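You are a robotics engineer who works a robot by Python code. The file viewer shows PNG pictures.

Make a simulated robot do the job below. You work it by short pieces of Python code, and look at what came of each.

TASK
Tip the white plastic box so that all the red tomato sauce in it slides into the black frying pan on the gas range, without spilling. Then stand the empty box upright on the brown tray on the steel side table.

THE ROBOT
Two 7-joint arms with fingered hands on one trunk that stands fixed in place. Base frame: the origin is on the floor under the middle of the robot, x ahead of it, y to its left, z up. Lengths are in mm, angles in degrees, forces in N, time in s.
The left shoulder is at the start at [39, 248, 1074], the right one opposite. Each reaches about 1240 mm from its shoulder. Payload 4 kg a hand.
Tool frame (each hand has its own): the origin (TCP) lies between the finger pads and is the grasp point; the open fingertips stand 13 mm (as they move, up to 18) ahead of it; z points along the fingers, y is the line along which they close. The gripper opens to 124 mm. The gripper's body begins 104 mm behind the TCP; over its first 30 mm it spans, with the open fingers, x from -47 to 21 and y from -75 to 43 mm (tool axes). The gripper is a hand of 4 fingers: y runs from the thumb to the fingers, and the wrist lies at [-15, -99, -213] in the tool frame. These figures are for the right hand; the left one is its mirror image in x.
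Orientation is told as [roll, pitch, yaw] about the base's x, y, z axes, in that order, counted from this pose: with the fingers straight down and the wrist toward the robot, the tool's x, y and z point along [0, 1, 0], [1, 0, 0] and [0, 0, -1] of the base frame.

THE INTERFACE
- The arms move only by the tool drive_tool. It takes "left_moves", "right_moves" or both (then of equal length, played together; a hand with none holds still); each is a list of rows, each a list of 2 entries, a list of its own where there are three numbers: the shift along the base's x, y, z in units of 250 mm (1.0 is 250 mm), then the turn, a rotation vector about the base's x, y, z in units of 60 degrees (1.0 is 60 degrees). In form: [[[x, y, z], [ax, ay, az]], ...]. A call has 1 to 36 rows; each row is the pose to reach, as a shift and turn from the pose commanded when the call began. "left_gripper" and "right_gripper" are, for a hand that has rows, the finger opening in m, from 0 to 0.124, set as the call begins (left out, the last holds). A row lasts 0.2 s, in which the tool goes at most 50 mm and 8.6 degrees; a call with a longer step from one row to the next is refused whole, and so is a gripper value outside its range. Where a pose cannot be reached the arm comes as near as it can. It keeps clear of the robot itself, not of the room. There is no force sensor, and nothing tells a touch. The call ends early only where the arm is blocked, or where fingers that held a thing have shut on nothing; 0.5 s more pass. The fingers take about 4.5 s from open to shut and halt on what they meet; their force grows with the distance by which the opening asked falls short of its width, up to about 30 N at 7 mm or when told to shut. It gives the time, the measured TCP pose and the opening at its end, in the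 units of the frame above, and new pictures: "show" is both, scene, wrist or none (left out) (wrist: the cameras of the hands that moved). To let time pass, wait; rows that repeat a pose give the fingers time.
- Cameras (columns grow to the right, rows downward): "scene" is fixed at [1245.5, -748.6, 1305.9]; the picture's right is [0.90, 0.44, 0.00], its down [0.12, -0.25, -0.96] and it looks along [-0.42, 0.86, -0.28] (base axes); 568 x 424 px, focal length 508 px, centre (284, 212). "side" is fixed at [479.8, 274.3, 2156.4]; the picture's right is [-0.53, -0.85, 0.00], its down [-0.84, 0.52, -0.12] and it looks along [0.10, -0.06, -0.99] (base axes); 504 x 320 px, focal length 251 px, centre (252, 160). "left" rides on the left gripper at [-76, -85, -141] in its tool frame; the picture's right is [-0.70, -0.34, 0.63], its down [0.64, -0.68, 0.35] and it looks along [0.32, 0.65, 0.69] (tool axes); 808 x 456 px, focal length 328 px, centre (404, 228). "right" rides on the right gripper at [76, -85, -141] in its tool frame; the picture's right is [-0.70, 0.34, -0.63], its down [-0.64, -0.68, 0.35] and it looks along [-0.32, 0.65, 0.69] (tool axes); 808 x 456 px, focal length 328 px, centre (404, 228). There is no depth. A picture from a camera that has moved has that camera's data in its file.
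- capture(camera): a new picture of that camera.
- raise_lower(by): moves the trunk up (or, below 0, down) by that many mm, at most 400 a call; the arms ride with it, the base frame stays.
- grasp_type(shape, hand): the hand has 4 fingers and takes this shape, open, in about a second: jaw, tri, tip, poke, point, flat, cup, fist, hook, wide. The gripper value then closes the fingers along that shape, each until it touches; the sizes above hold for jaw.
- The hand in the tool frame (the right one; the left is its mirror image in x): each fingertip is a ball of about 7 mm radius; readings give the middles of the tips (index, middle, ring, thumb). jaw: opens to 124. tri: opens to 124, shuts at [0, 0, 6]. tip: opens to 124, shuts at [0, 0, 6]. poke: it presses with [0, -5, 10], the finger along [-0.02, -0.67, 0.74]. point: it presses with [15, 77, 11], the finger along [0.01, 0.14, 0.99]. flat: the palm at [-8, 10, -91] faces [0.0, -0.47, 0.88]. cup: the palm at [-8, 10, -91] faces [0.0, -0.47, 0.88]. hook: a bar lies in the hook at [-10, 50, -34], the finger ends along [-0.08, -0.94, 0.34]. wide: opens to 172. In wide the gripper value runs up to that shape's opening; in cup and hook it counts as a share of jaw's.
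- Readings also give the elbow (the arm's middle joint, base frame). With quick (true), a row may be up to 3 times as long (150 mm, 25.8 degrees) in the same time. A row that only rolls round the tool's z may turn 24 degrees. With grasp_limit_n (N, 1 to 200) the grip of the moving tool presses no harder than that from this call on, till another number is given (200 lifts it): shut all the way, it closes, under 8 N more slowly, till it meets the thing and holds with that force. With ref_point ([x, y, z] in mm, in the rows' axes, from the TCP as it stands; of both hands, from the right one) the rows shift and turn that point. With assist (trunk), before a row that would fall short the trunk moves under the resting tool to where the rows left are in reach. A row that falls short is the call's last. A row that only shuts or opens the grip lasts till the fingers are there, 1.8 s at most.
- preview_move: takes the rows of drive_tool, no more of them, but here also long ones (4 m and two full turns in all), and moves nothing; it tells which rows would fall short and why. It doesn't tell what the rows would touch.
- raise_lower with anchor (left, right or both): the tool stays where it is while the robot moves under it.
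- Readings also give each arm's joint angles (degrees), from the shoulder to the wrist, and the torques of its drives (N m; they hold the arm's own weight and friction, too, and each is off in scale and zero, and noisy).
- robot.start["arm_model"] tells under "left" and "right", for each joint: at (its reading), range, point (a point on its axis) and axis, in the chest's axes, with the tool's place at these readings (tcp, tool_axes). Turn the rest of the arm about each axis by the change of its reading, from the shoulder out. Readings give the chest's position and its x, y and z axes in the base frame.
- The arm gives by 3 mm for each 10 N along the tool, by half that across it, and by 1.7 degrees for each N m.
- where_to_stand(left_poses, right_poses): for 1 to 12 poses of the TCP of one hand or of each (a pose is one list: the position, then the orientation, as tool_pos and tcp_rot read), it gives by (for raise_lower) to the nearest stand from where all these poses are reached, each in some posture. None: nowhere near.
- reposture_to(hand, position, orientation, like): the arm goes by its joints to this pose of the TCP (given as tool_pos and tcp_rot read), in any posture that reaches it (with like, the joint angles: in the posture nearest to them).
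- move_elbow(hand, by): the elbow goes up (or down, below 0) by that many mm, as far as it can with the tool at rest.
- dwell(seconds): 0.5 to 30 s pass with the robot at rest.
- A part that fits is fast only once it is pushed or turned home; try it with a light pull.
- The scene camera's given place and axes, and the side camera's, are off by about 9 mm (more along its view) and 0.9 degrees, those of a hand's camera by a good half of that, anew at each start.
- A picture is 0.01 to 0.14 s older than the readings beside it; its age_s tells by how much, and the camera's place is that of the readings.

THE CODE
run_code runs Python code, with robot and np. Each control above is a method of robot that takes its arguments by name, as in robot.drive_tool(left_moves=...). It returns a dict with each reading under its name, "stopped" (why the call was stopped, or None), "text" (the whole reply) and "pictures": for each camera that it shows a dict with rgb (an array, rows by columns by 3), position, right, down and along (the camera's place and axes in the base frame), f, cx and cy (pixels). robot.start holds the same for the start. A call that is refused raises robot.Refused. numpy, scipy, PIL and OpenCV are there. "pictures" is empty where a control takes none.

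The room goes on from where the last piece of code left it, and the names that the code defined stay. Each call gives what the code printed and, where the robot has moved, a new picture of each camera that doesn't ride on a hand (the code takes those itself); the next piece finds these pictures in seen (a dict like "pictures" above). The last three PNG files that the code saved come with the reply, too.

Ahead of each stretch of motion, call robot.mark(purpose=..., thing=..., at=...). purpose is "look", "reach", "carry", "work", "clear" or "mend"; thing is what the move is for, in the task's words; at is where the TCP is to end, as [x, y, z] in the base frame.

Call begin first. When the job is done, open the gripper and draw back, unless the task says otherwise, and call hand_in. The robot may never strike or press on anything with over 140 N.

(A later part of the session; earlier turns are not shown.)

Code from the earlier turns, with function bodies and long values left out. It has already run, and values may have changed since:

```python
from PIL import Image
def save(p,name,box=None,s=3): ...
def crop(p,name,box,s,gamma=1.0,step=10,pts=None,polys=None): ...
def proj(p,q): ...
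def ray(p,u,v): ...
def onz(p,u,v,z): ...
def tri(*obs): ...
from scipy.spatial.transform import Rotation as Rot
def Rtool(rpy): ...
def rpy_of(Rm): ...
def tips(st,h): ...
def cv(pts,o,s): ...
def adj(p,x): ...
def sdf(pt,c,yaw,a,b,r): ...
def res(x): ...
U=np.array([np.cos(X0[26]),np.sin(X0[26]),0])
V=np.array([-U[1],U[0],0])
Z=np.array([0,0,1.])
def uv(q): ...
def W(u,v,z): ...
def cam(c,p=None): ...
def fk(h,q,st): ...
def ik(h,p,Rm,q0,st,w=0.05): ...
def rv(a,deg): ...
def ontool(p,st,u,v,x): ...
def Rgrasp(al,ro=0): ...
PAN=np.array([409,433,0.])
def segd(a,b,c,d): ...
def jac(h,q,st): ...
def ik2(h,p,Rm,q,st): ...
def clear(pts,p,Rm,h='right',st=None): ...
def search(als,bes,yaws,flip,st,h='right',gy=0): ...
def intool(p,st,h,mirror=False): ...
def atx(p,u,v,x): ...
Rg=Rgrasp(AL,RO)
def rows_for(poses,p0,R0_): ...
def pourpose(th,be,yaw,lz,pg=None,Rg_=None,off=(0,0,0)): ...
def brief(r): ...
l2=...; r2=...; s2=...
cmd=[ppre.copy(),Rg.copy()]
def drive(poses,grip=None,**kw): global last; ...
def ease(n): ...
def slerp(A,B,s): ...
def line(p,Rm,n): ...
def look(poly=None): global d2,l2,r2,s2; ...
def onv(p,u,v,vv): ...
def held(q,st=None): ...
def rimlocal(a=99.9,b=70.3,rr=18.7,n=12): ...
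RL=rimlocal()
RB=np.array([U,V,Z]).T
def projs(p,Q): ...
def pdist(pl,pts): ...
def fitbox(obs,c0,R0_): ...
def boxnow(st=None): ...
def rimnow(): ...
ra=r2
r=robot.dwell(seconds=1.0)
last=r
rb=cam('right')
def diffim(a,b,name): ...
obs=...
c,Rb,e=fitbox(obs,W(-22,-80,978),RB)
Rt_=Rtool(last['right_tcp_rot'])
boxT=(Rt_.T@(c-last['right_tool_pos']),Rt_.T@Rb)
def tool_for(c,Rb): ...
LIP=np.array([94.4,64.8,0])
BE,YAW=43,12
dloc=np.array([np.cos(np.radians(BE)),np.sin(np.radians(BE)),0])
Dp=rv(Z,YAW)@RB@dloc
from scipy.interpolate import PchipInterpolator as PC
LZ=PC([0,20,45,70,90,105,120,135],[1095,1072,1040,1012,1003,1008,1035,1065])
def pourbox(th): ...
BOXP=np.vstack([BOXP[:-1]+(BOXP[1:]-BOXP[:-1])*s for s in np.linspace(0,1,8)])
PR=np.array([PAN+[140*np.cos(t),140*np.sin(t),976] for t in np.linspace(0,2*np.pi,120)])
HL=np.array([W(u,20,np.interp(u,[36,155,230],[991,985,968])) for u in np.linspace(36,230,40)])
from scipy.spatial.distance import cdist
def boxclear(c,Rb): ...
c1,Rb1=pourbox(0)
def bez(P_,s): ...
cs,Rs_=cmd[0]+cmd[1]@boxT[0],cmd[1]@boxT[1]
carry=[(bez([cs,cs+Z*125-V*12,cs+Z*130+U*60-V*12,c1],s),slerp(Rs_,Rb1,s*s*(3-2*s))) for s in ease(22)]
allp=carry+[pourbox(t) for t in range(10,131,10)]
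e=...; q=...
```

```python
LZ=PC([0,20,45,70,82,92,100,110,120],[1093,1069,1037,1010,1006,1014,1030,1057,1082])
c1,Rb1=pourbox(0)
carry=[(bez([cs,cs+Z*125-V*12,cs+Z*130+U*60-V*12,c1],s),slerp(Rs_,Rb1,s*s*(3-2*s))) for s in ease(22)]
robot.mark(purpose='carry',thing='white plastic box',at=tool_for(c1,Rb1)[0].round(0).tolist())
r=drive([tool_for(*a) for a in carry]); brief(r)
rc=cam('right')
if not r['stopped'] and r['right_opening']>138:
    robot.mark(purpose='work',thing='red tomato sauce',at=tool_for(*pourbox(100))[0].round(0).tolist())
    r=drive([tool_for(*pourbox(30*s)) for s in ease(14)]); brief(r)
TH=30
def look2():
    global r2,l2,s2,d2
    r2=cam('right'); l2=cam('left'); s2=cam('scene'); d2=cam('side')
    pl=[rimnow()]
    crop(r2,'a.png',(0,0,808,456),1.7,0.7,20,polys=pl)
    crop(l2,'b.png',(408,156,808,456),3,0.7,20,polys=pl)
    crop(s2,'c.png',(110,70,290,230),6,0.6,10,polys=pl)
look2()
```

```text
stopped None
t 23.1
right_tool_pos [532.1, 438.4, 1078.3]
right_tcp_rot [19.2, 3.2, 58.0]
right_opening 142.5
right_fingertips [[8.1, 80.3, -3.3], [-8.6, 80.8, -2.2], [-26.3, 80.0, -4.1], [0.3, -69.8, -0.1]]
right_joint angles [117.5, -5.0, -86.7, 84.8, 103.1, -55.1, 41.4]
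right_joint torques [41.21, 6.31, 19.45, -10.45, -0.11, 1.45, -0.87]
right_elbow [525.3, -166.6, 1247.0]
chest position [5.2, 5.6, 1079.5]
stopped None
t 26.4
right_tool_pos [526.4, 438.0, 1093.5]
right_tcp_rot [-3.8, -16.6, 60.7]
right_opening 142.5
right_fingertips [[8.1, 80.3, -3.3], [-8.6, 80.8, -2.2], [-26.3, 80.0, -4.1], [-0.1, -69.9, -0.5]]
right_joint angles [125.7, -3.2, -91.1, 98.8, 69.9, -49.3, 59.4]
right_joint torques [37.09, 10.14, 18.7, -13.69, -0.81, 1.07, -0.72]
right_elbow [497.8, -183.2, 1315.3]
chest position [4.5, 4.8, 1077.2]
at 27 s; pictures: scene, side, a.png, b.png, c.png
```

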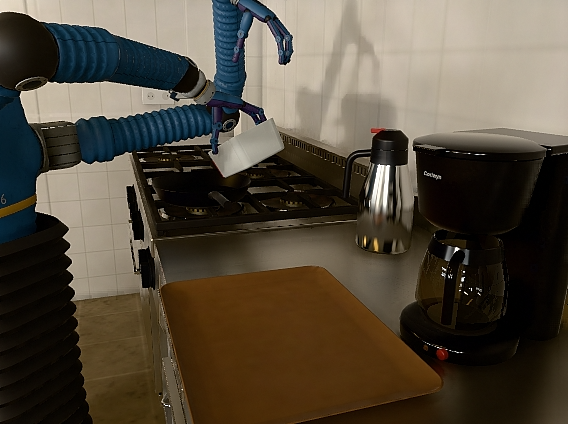

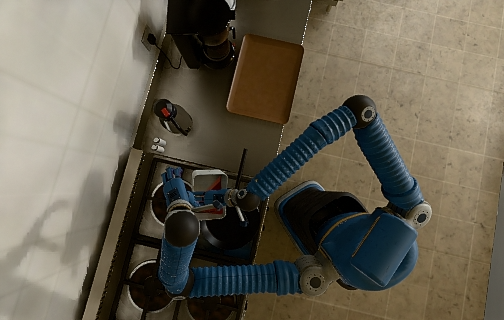

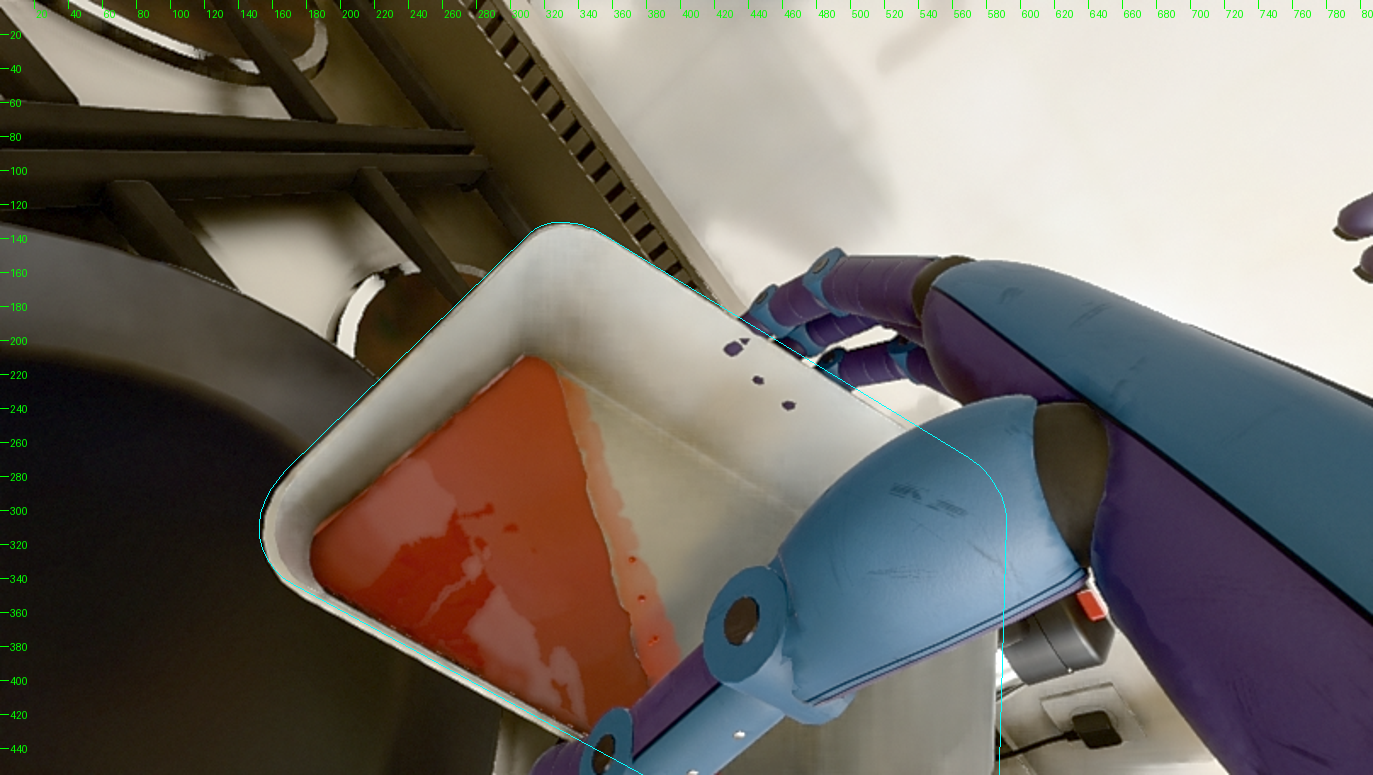

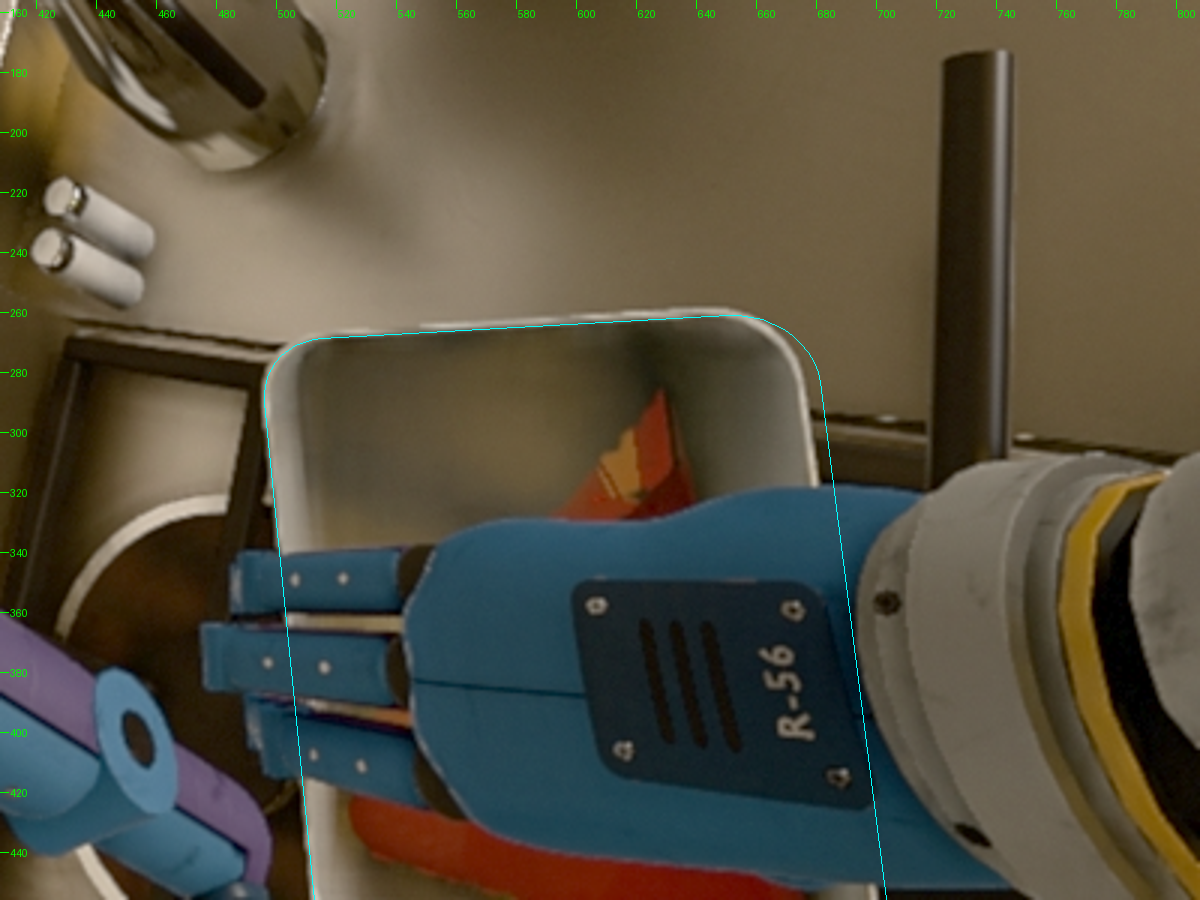

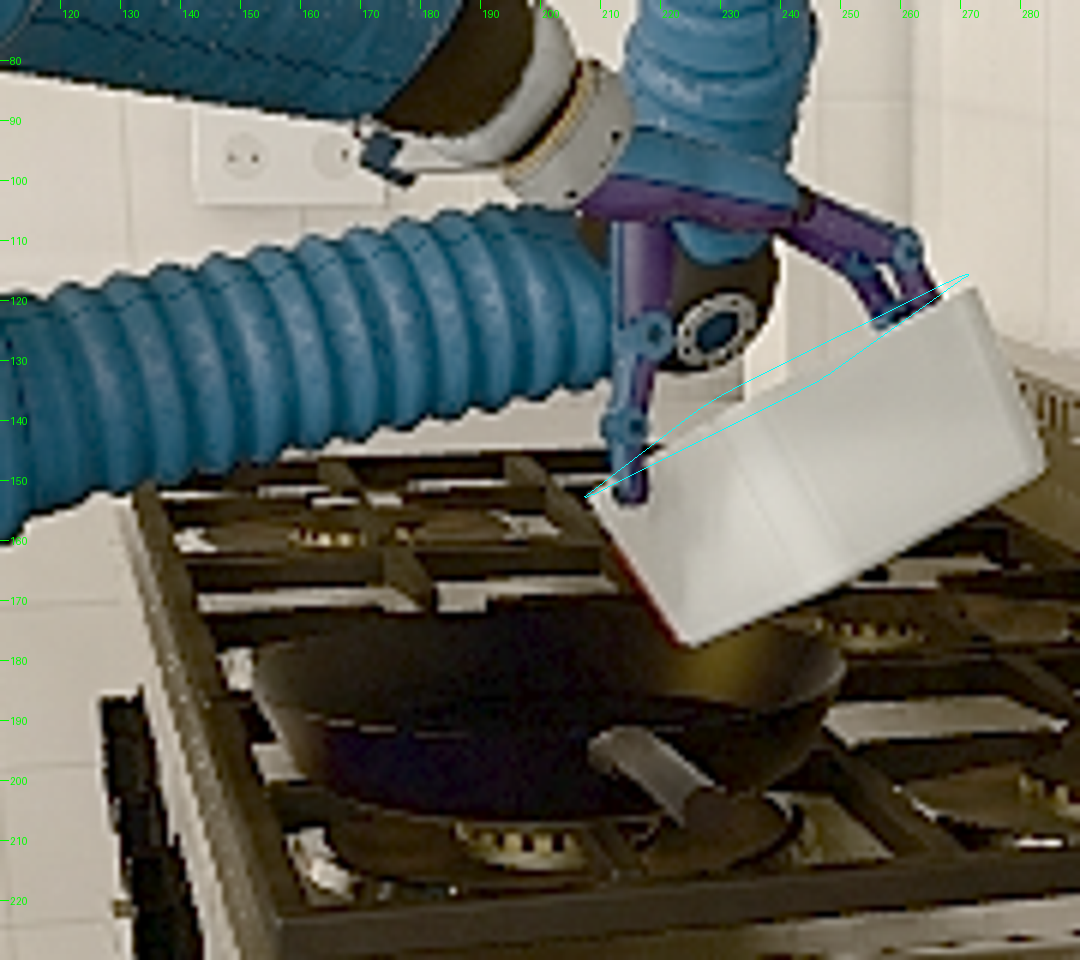

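```python
def ramp(n,k=4):
    v=np.minimum(1,np.minimum(np.arange(1,n+1)/k,np.arange(n,0,-1)/k)); return np.cumsum(v)/v.sum()
r=drive([tool_for(*pourbox(30+32*s)) for s in ramp(28,3)]); brief(r); TH=62
look2()
```

```text
stopped None
t 33.3
right_tool_pos [492.6, 432.7, 1097.6]
right_tcp_rot [-33.2, -34.2, 73.9]
right_opening 142.4
right_fingertips [[8.0, 80.6, -3.9], [-8.9, 81.0, -3.0], [-26.3, 80.0, -4.1], [0.4, -69.8, -0.4]]
right_joint angles [122.8, -5.0, -91.2, 112.9, 29.7, -66.4, 70.7]
right_joint torques [34.08, 7.81, 18.88, -12.08, -1.66, -0.07, -0.75]
right_elbow [505.7, -167.1, 1292.7]
chest position [5.3, 5.4, 1078.5]
at 35 s; pictures: scene, side, a.png, b.png, c.png
```

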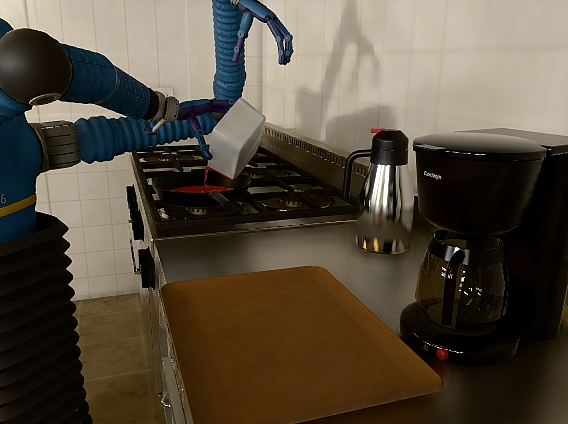

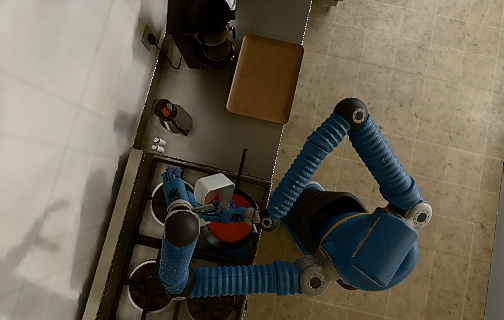

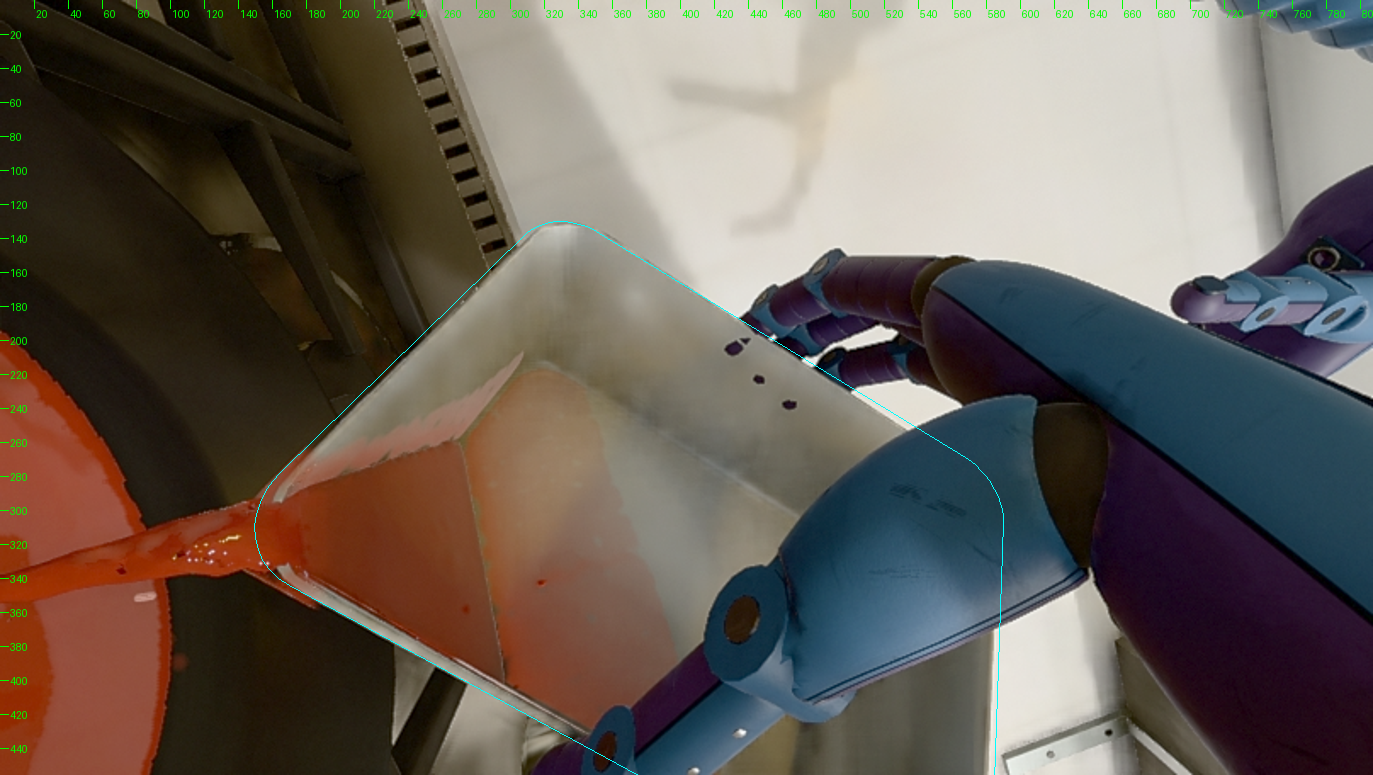

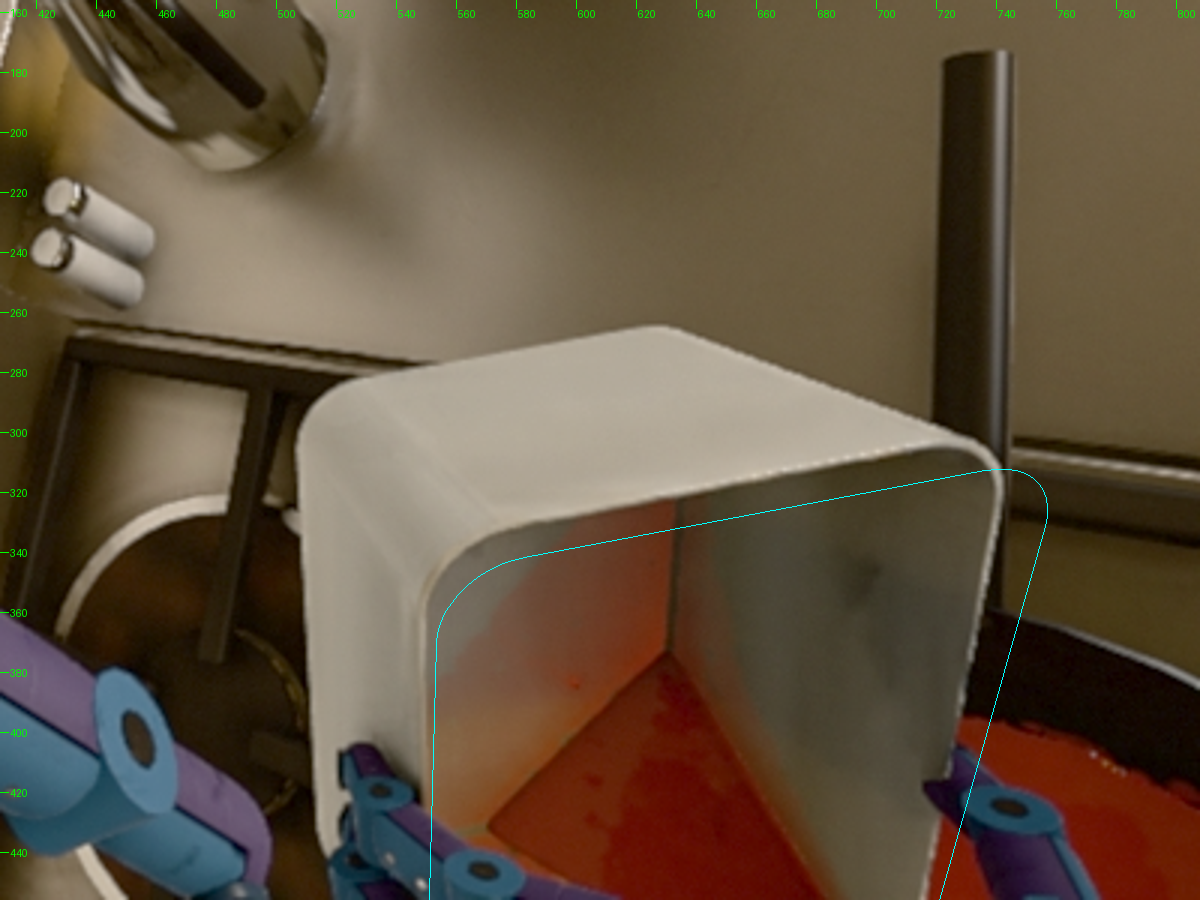

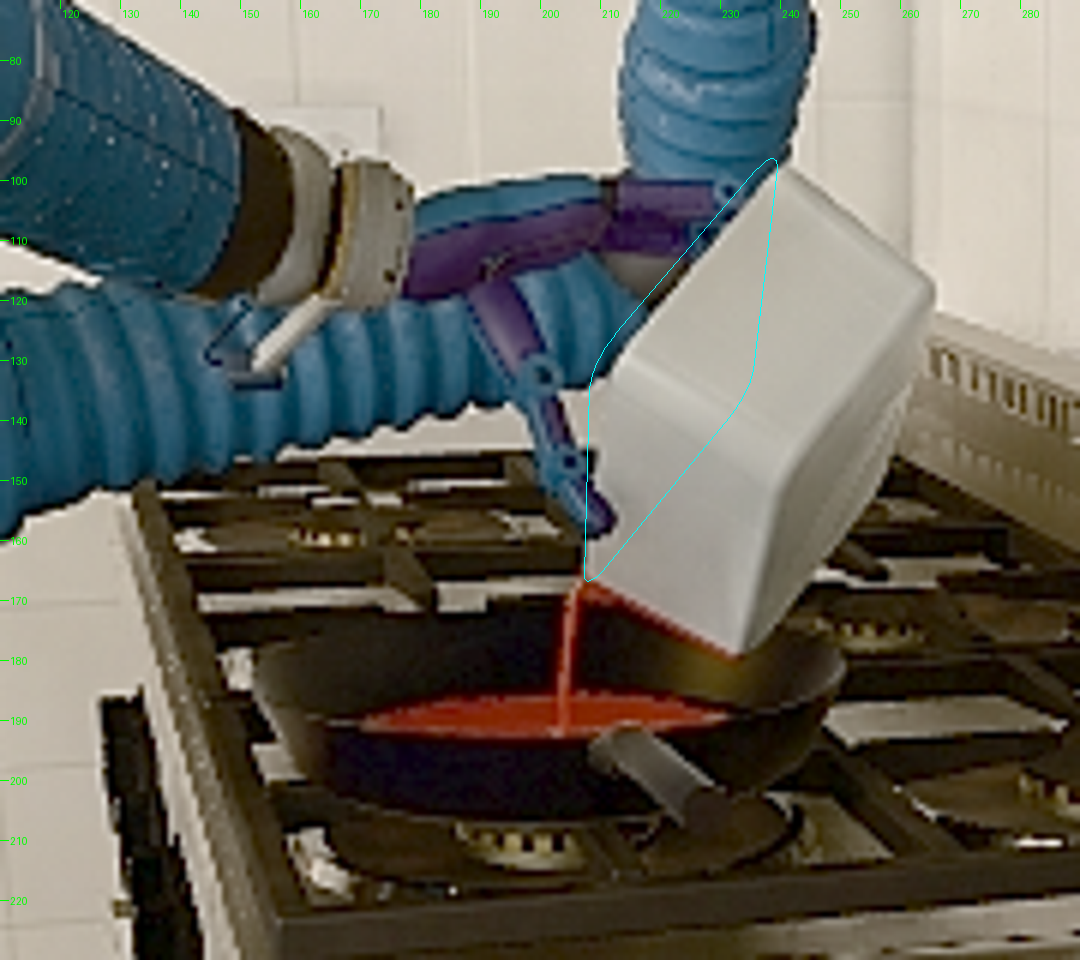

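```python
poses=[tool_for(*pourbox(62+42*s)) for s in ramp(26,3)]
print(min((p+Rm@[76,-85,-141])[2] for p,Rm in poses))
r=drive(poses); brief(r); TH=104
look2()
```

```text
1034.1331745586074
stopped None
t 43.3
right_tool_pos [423.8, 420.3, 1141.9]
right_tcp_rot [-86.8, -41.3, 108.2]
right_opening 142.9
right_fingertips [[8.0, 80.6, -3.9], [-9.2, 80.8, -2.1], [-26.3, 80.0, -4.1], [0.4, -69.8, -0.4]]
right_joint angles [109.7, -10.3, -91.9, 122.0, -15.1, -86.4, 48.0]
right_joint torques [32.42, 4.25, 17.03, -8.63, -1.32, -0.16, -0.84]
right_elbow [532.1, -119.9, 1174.6]
chest position [3.6, 5.9, 1077.6]
at 45 s; pictures: scene, side, a.png, b.png, c.png
```

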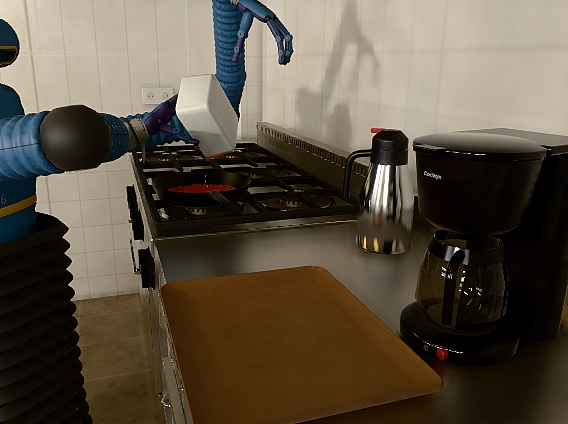

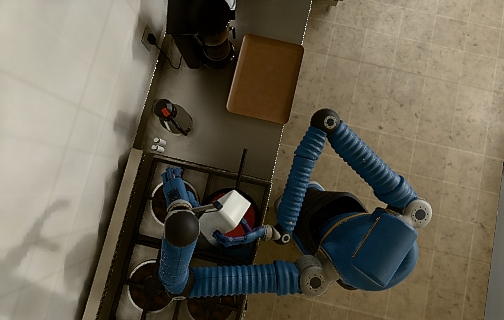

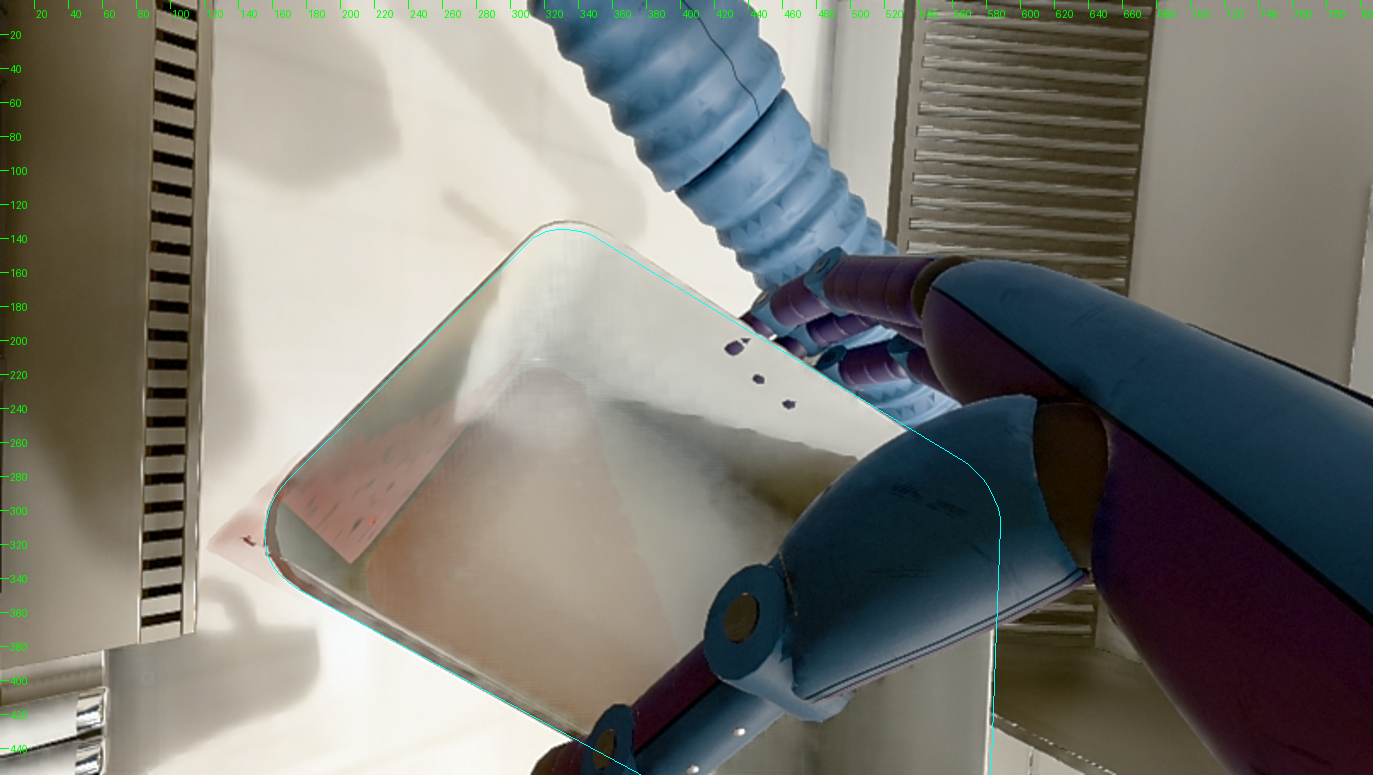

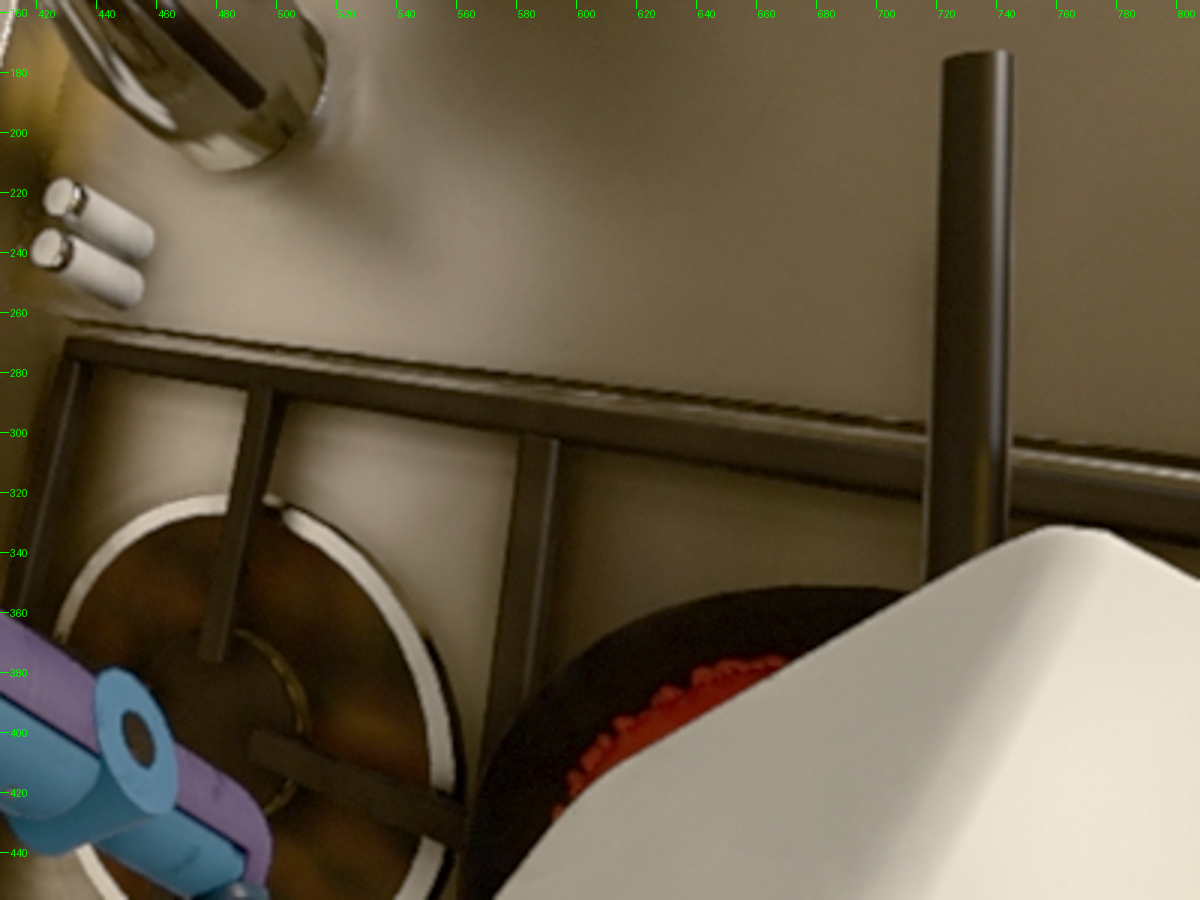

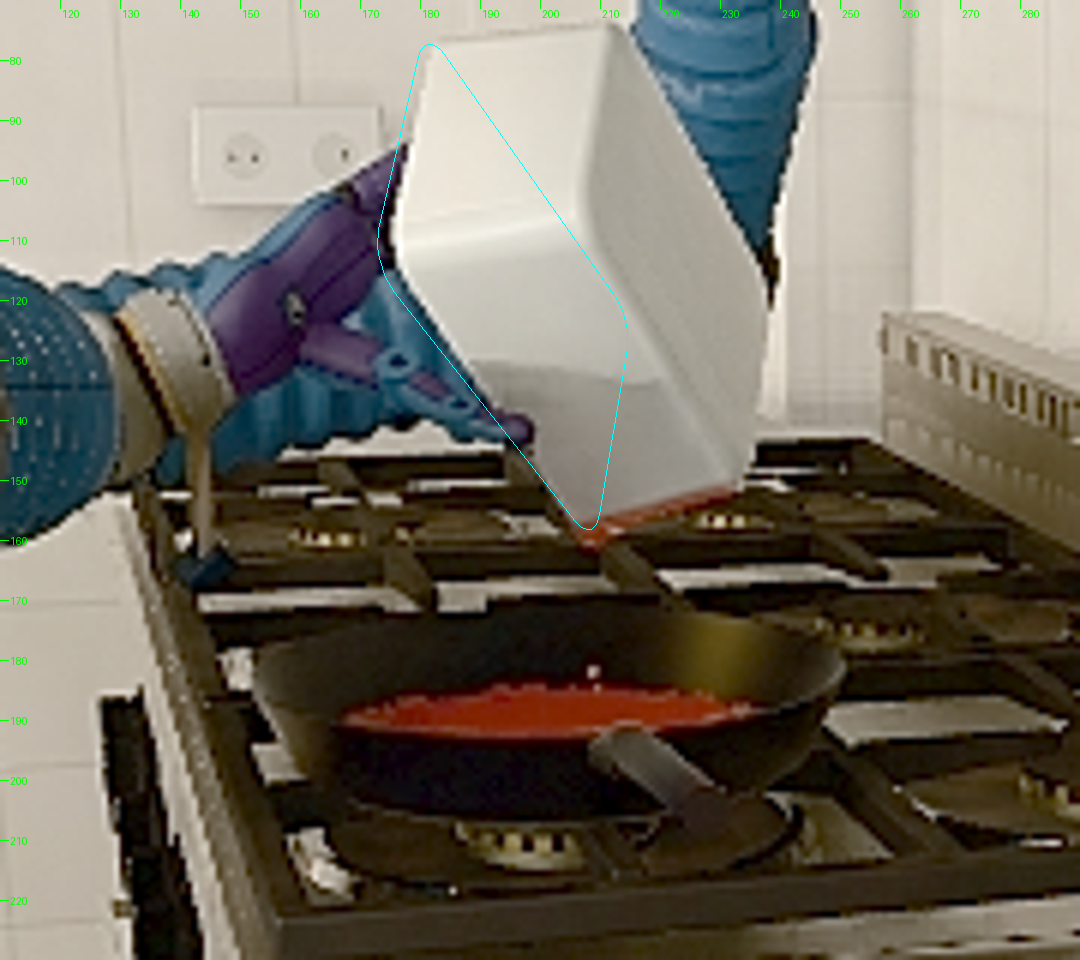

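```python
r=robot.dwell(seconds=4.0); last=r
look2()
crop(s2,'c.png',(180,135,250,200),14,0.7,10)
crop(r2,'b.png',(80,220,320,420),5,1.0,20)
```

```text
at 52 s; pictures: scene, side, a.png, c.png, b.png
```

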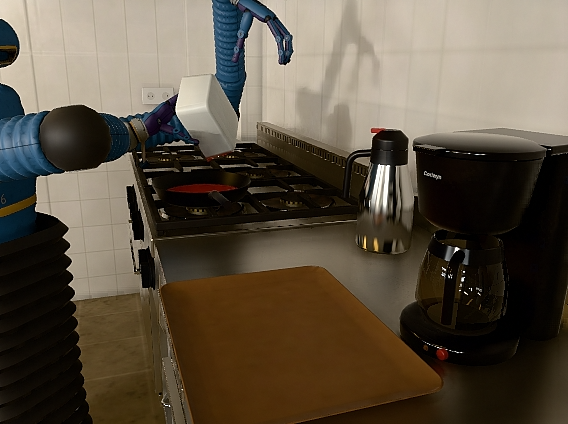

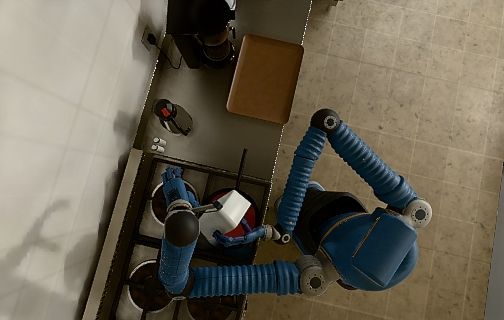

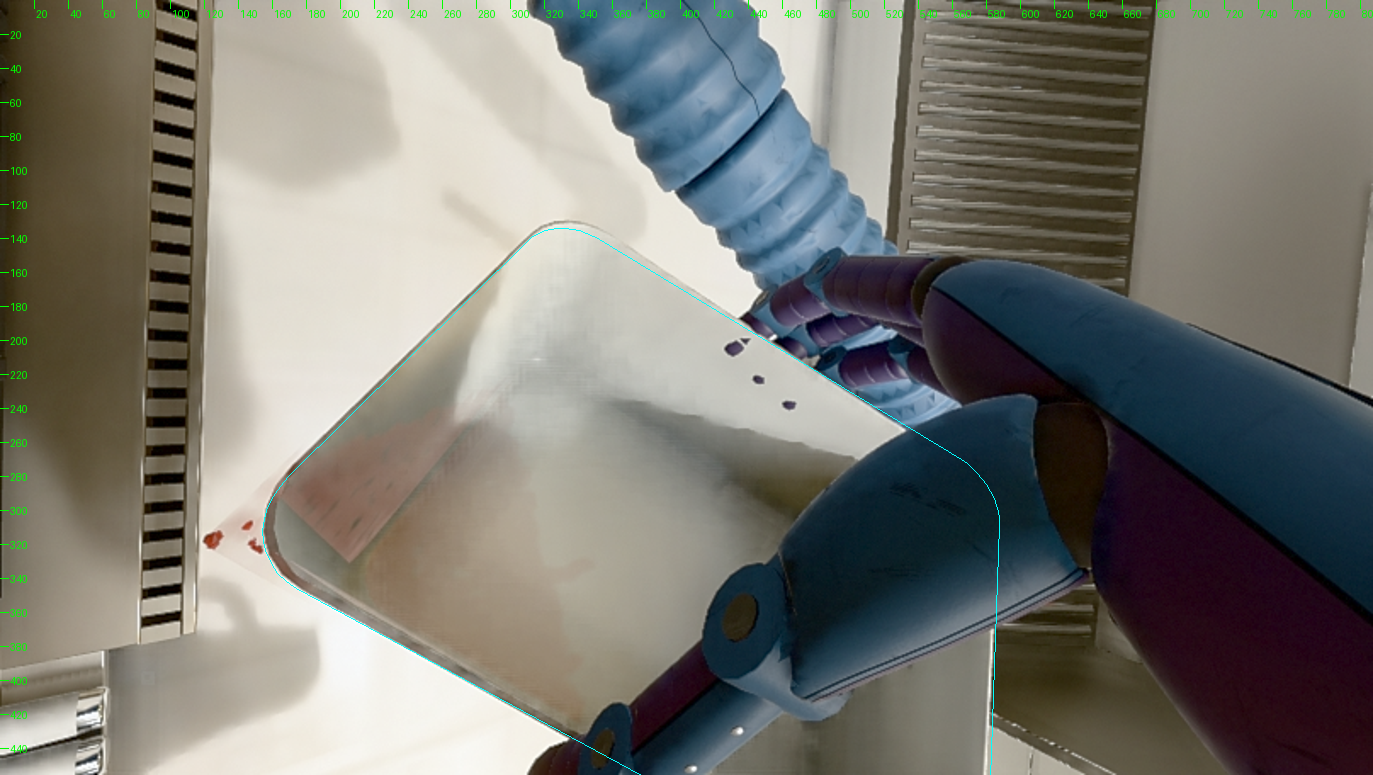

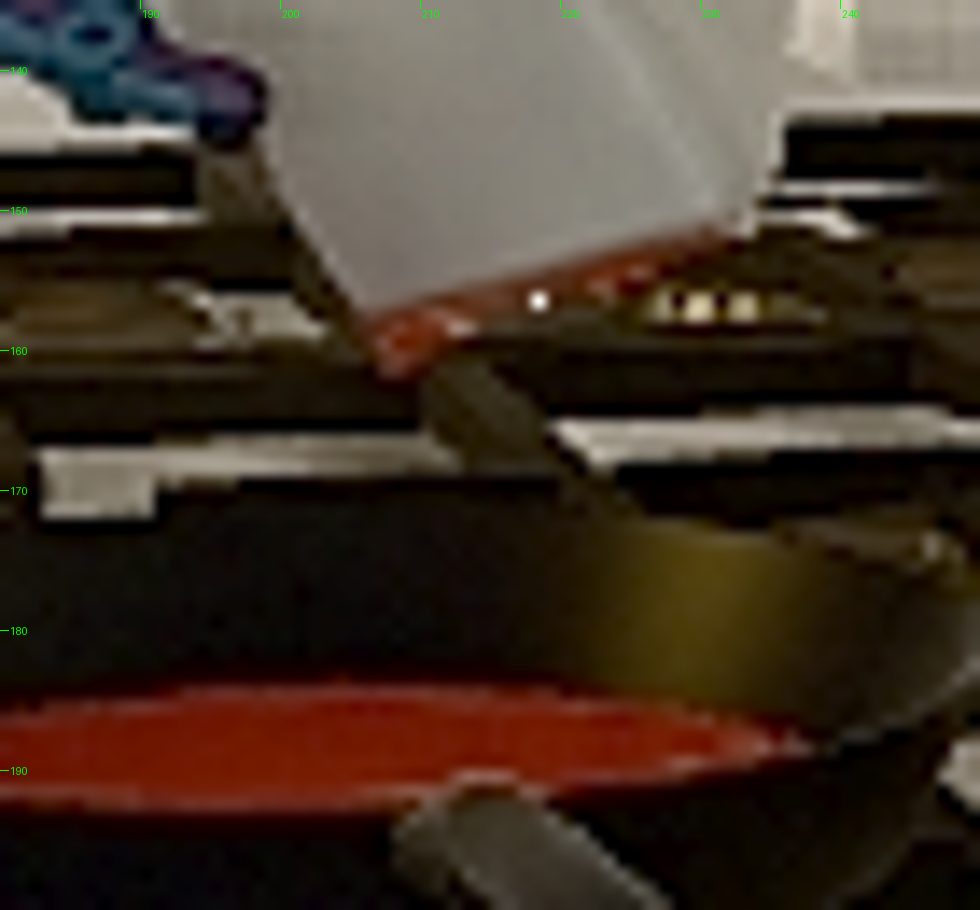

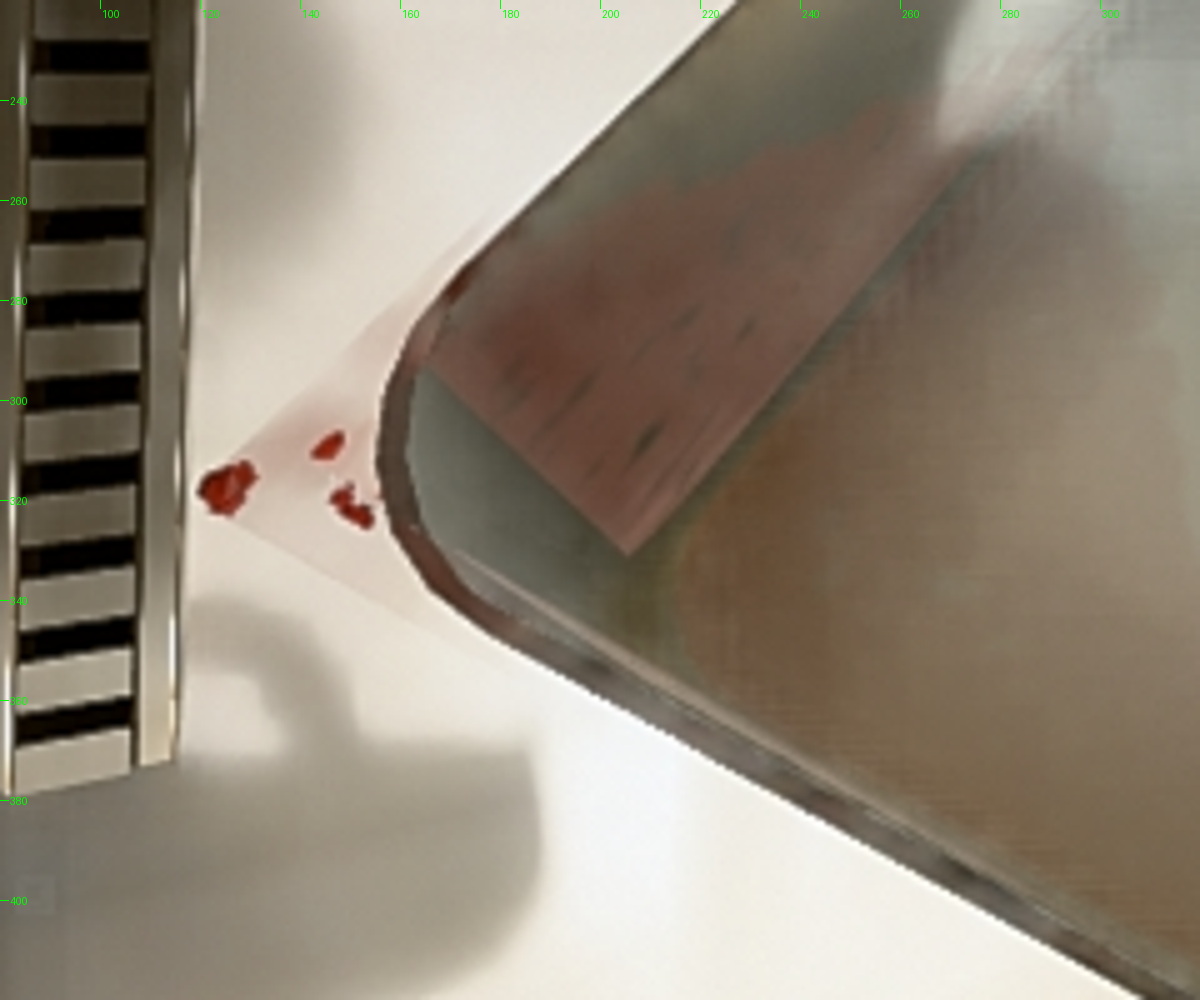

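```python
r=robot.dwell(seconds=4.0); last=r
look2()
crop(s2,'c.png',(180,135,250,200),14,0.7,10)
crop(r2,'b.png',(80,220,320,420),5,1.0,20)
```

```text
at 57 s; pictures: scene, side, a.png, c.png, b.png
```

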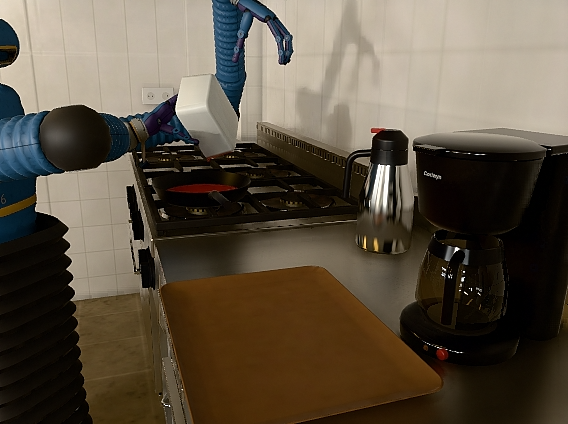

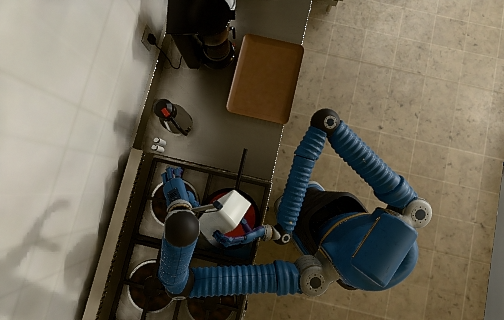

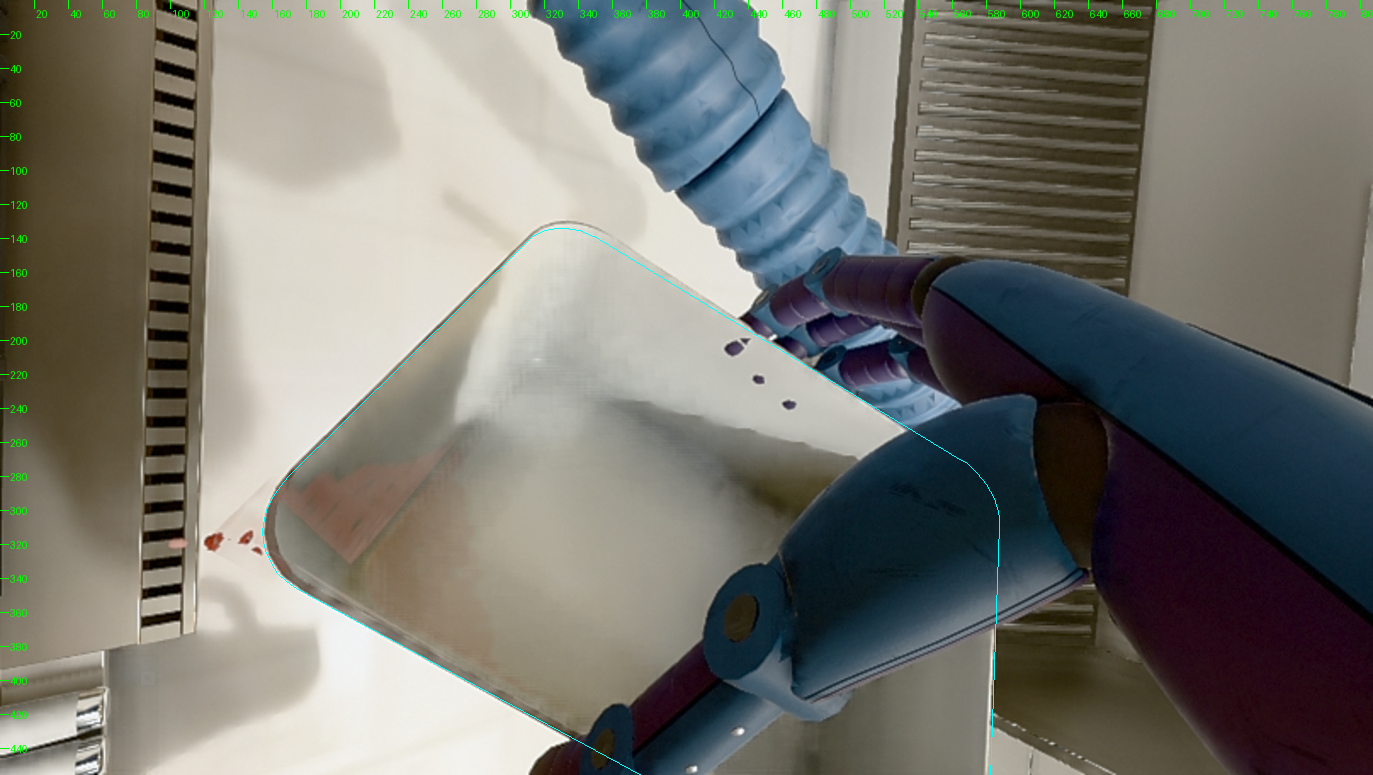

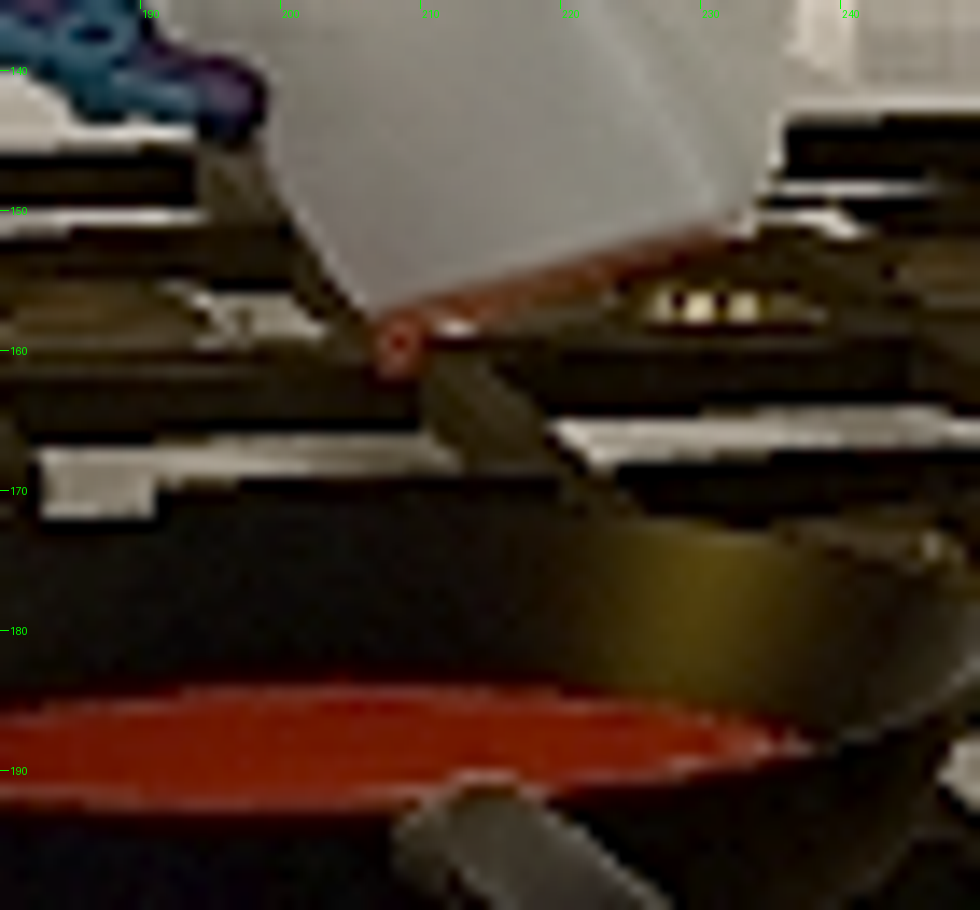

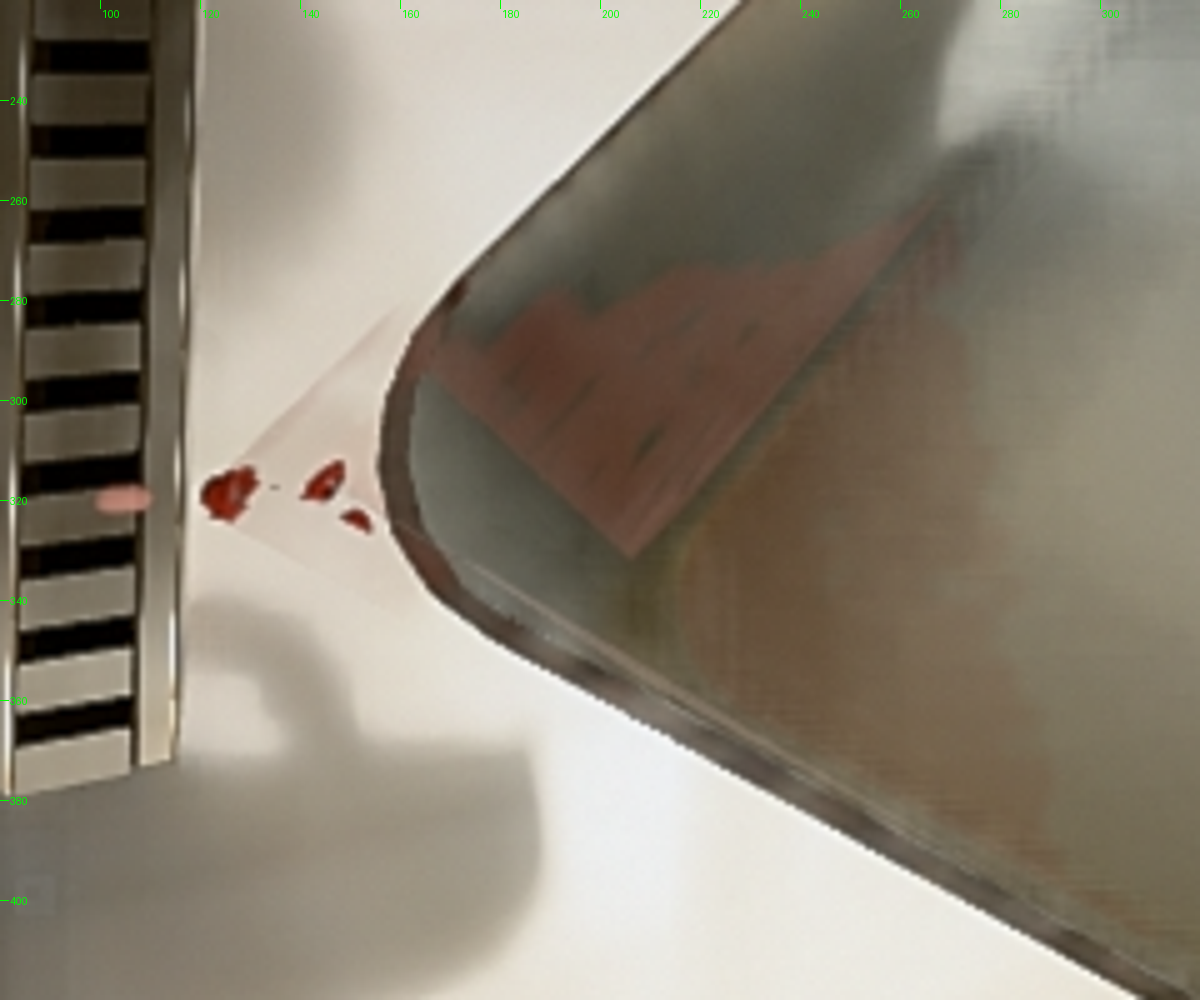

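```python
ctray=W(-350,35,963+4+28)
back=[pourbox(104*(1-s)) for s in ramp(20,4)]
c1,Rb1=pourbox(0)
cy=[(bez([c1,c1-U*300+Z*12,ctray+Z*130+U*40,ctray],s),slerp(Rb1,RB,s)) for s in ease(22)]
OV=6; path=[]
for i in range(20+22-OV):
    cb,Rb_=back[min(i,19)]; j=i-(20-OV)
    if j>=0: cb=cb+cy[j][0]-c1; Rb_=cy[j][1]@Rb1.T@Rb_
    path.append((cb,Rb_))
poses=[tool_for(*a) for a in path]
pp=[tuple(cmd)]+poses
print(max(np.linalg.norm(a[0]-b[0]) for a,b in zip(pp,pp[1:])),max(Rot.from_matrix(a[1]@b[1].T).magnitude()*57.3 for a,b in zip(pp,pp[1:])))
bc=np.array([boxclear(*a) for a in path]); print(bc.min(0))
print(robot.preview_move(right_moves=rows_for(poses,*cmd))['text'])
r=robot.dwell(seconds=5.0); last=r
crop(cam('right'),'b.png',(80,220,320,420),5,1.0,20)
```

```text
52.06282543016864 6.126934254520207
[ 33  17 911]
every row is in reach
right fingertips at the last pose, as now bent (base frame): [[945.0, -19.0, 981.0], [956.0, -30.0, 975.0], [967.0, -42.0, 971.0], [845.0, -132.0, 984.0]]
at 62 s; pictures: scene, side, b.png
```

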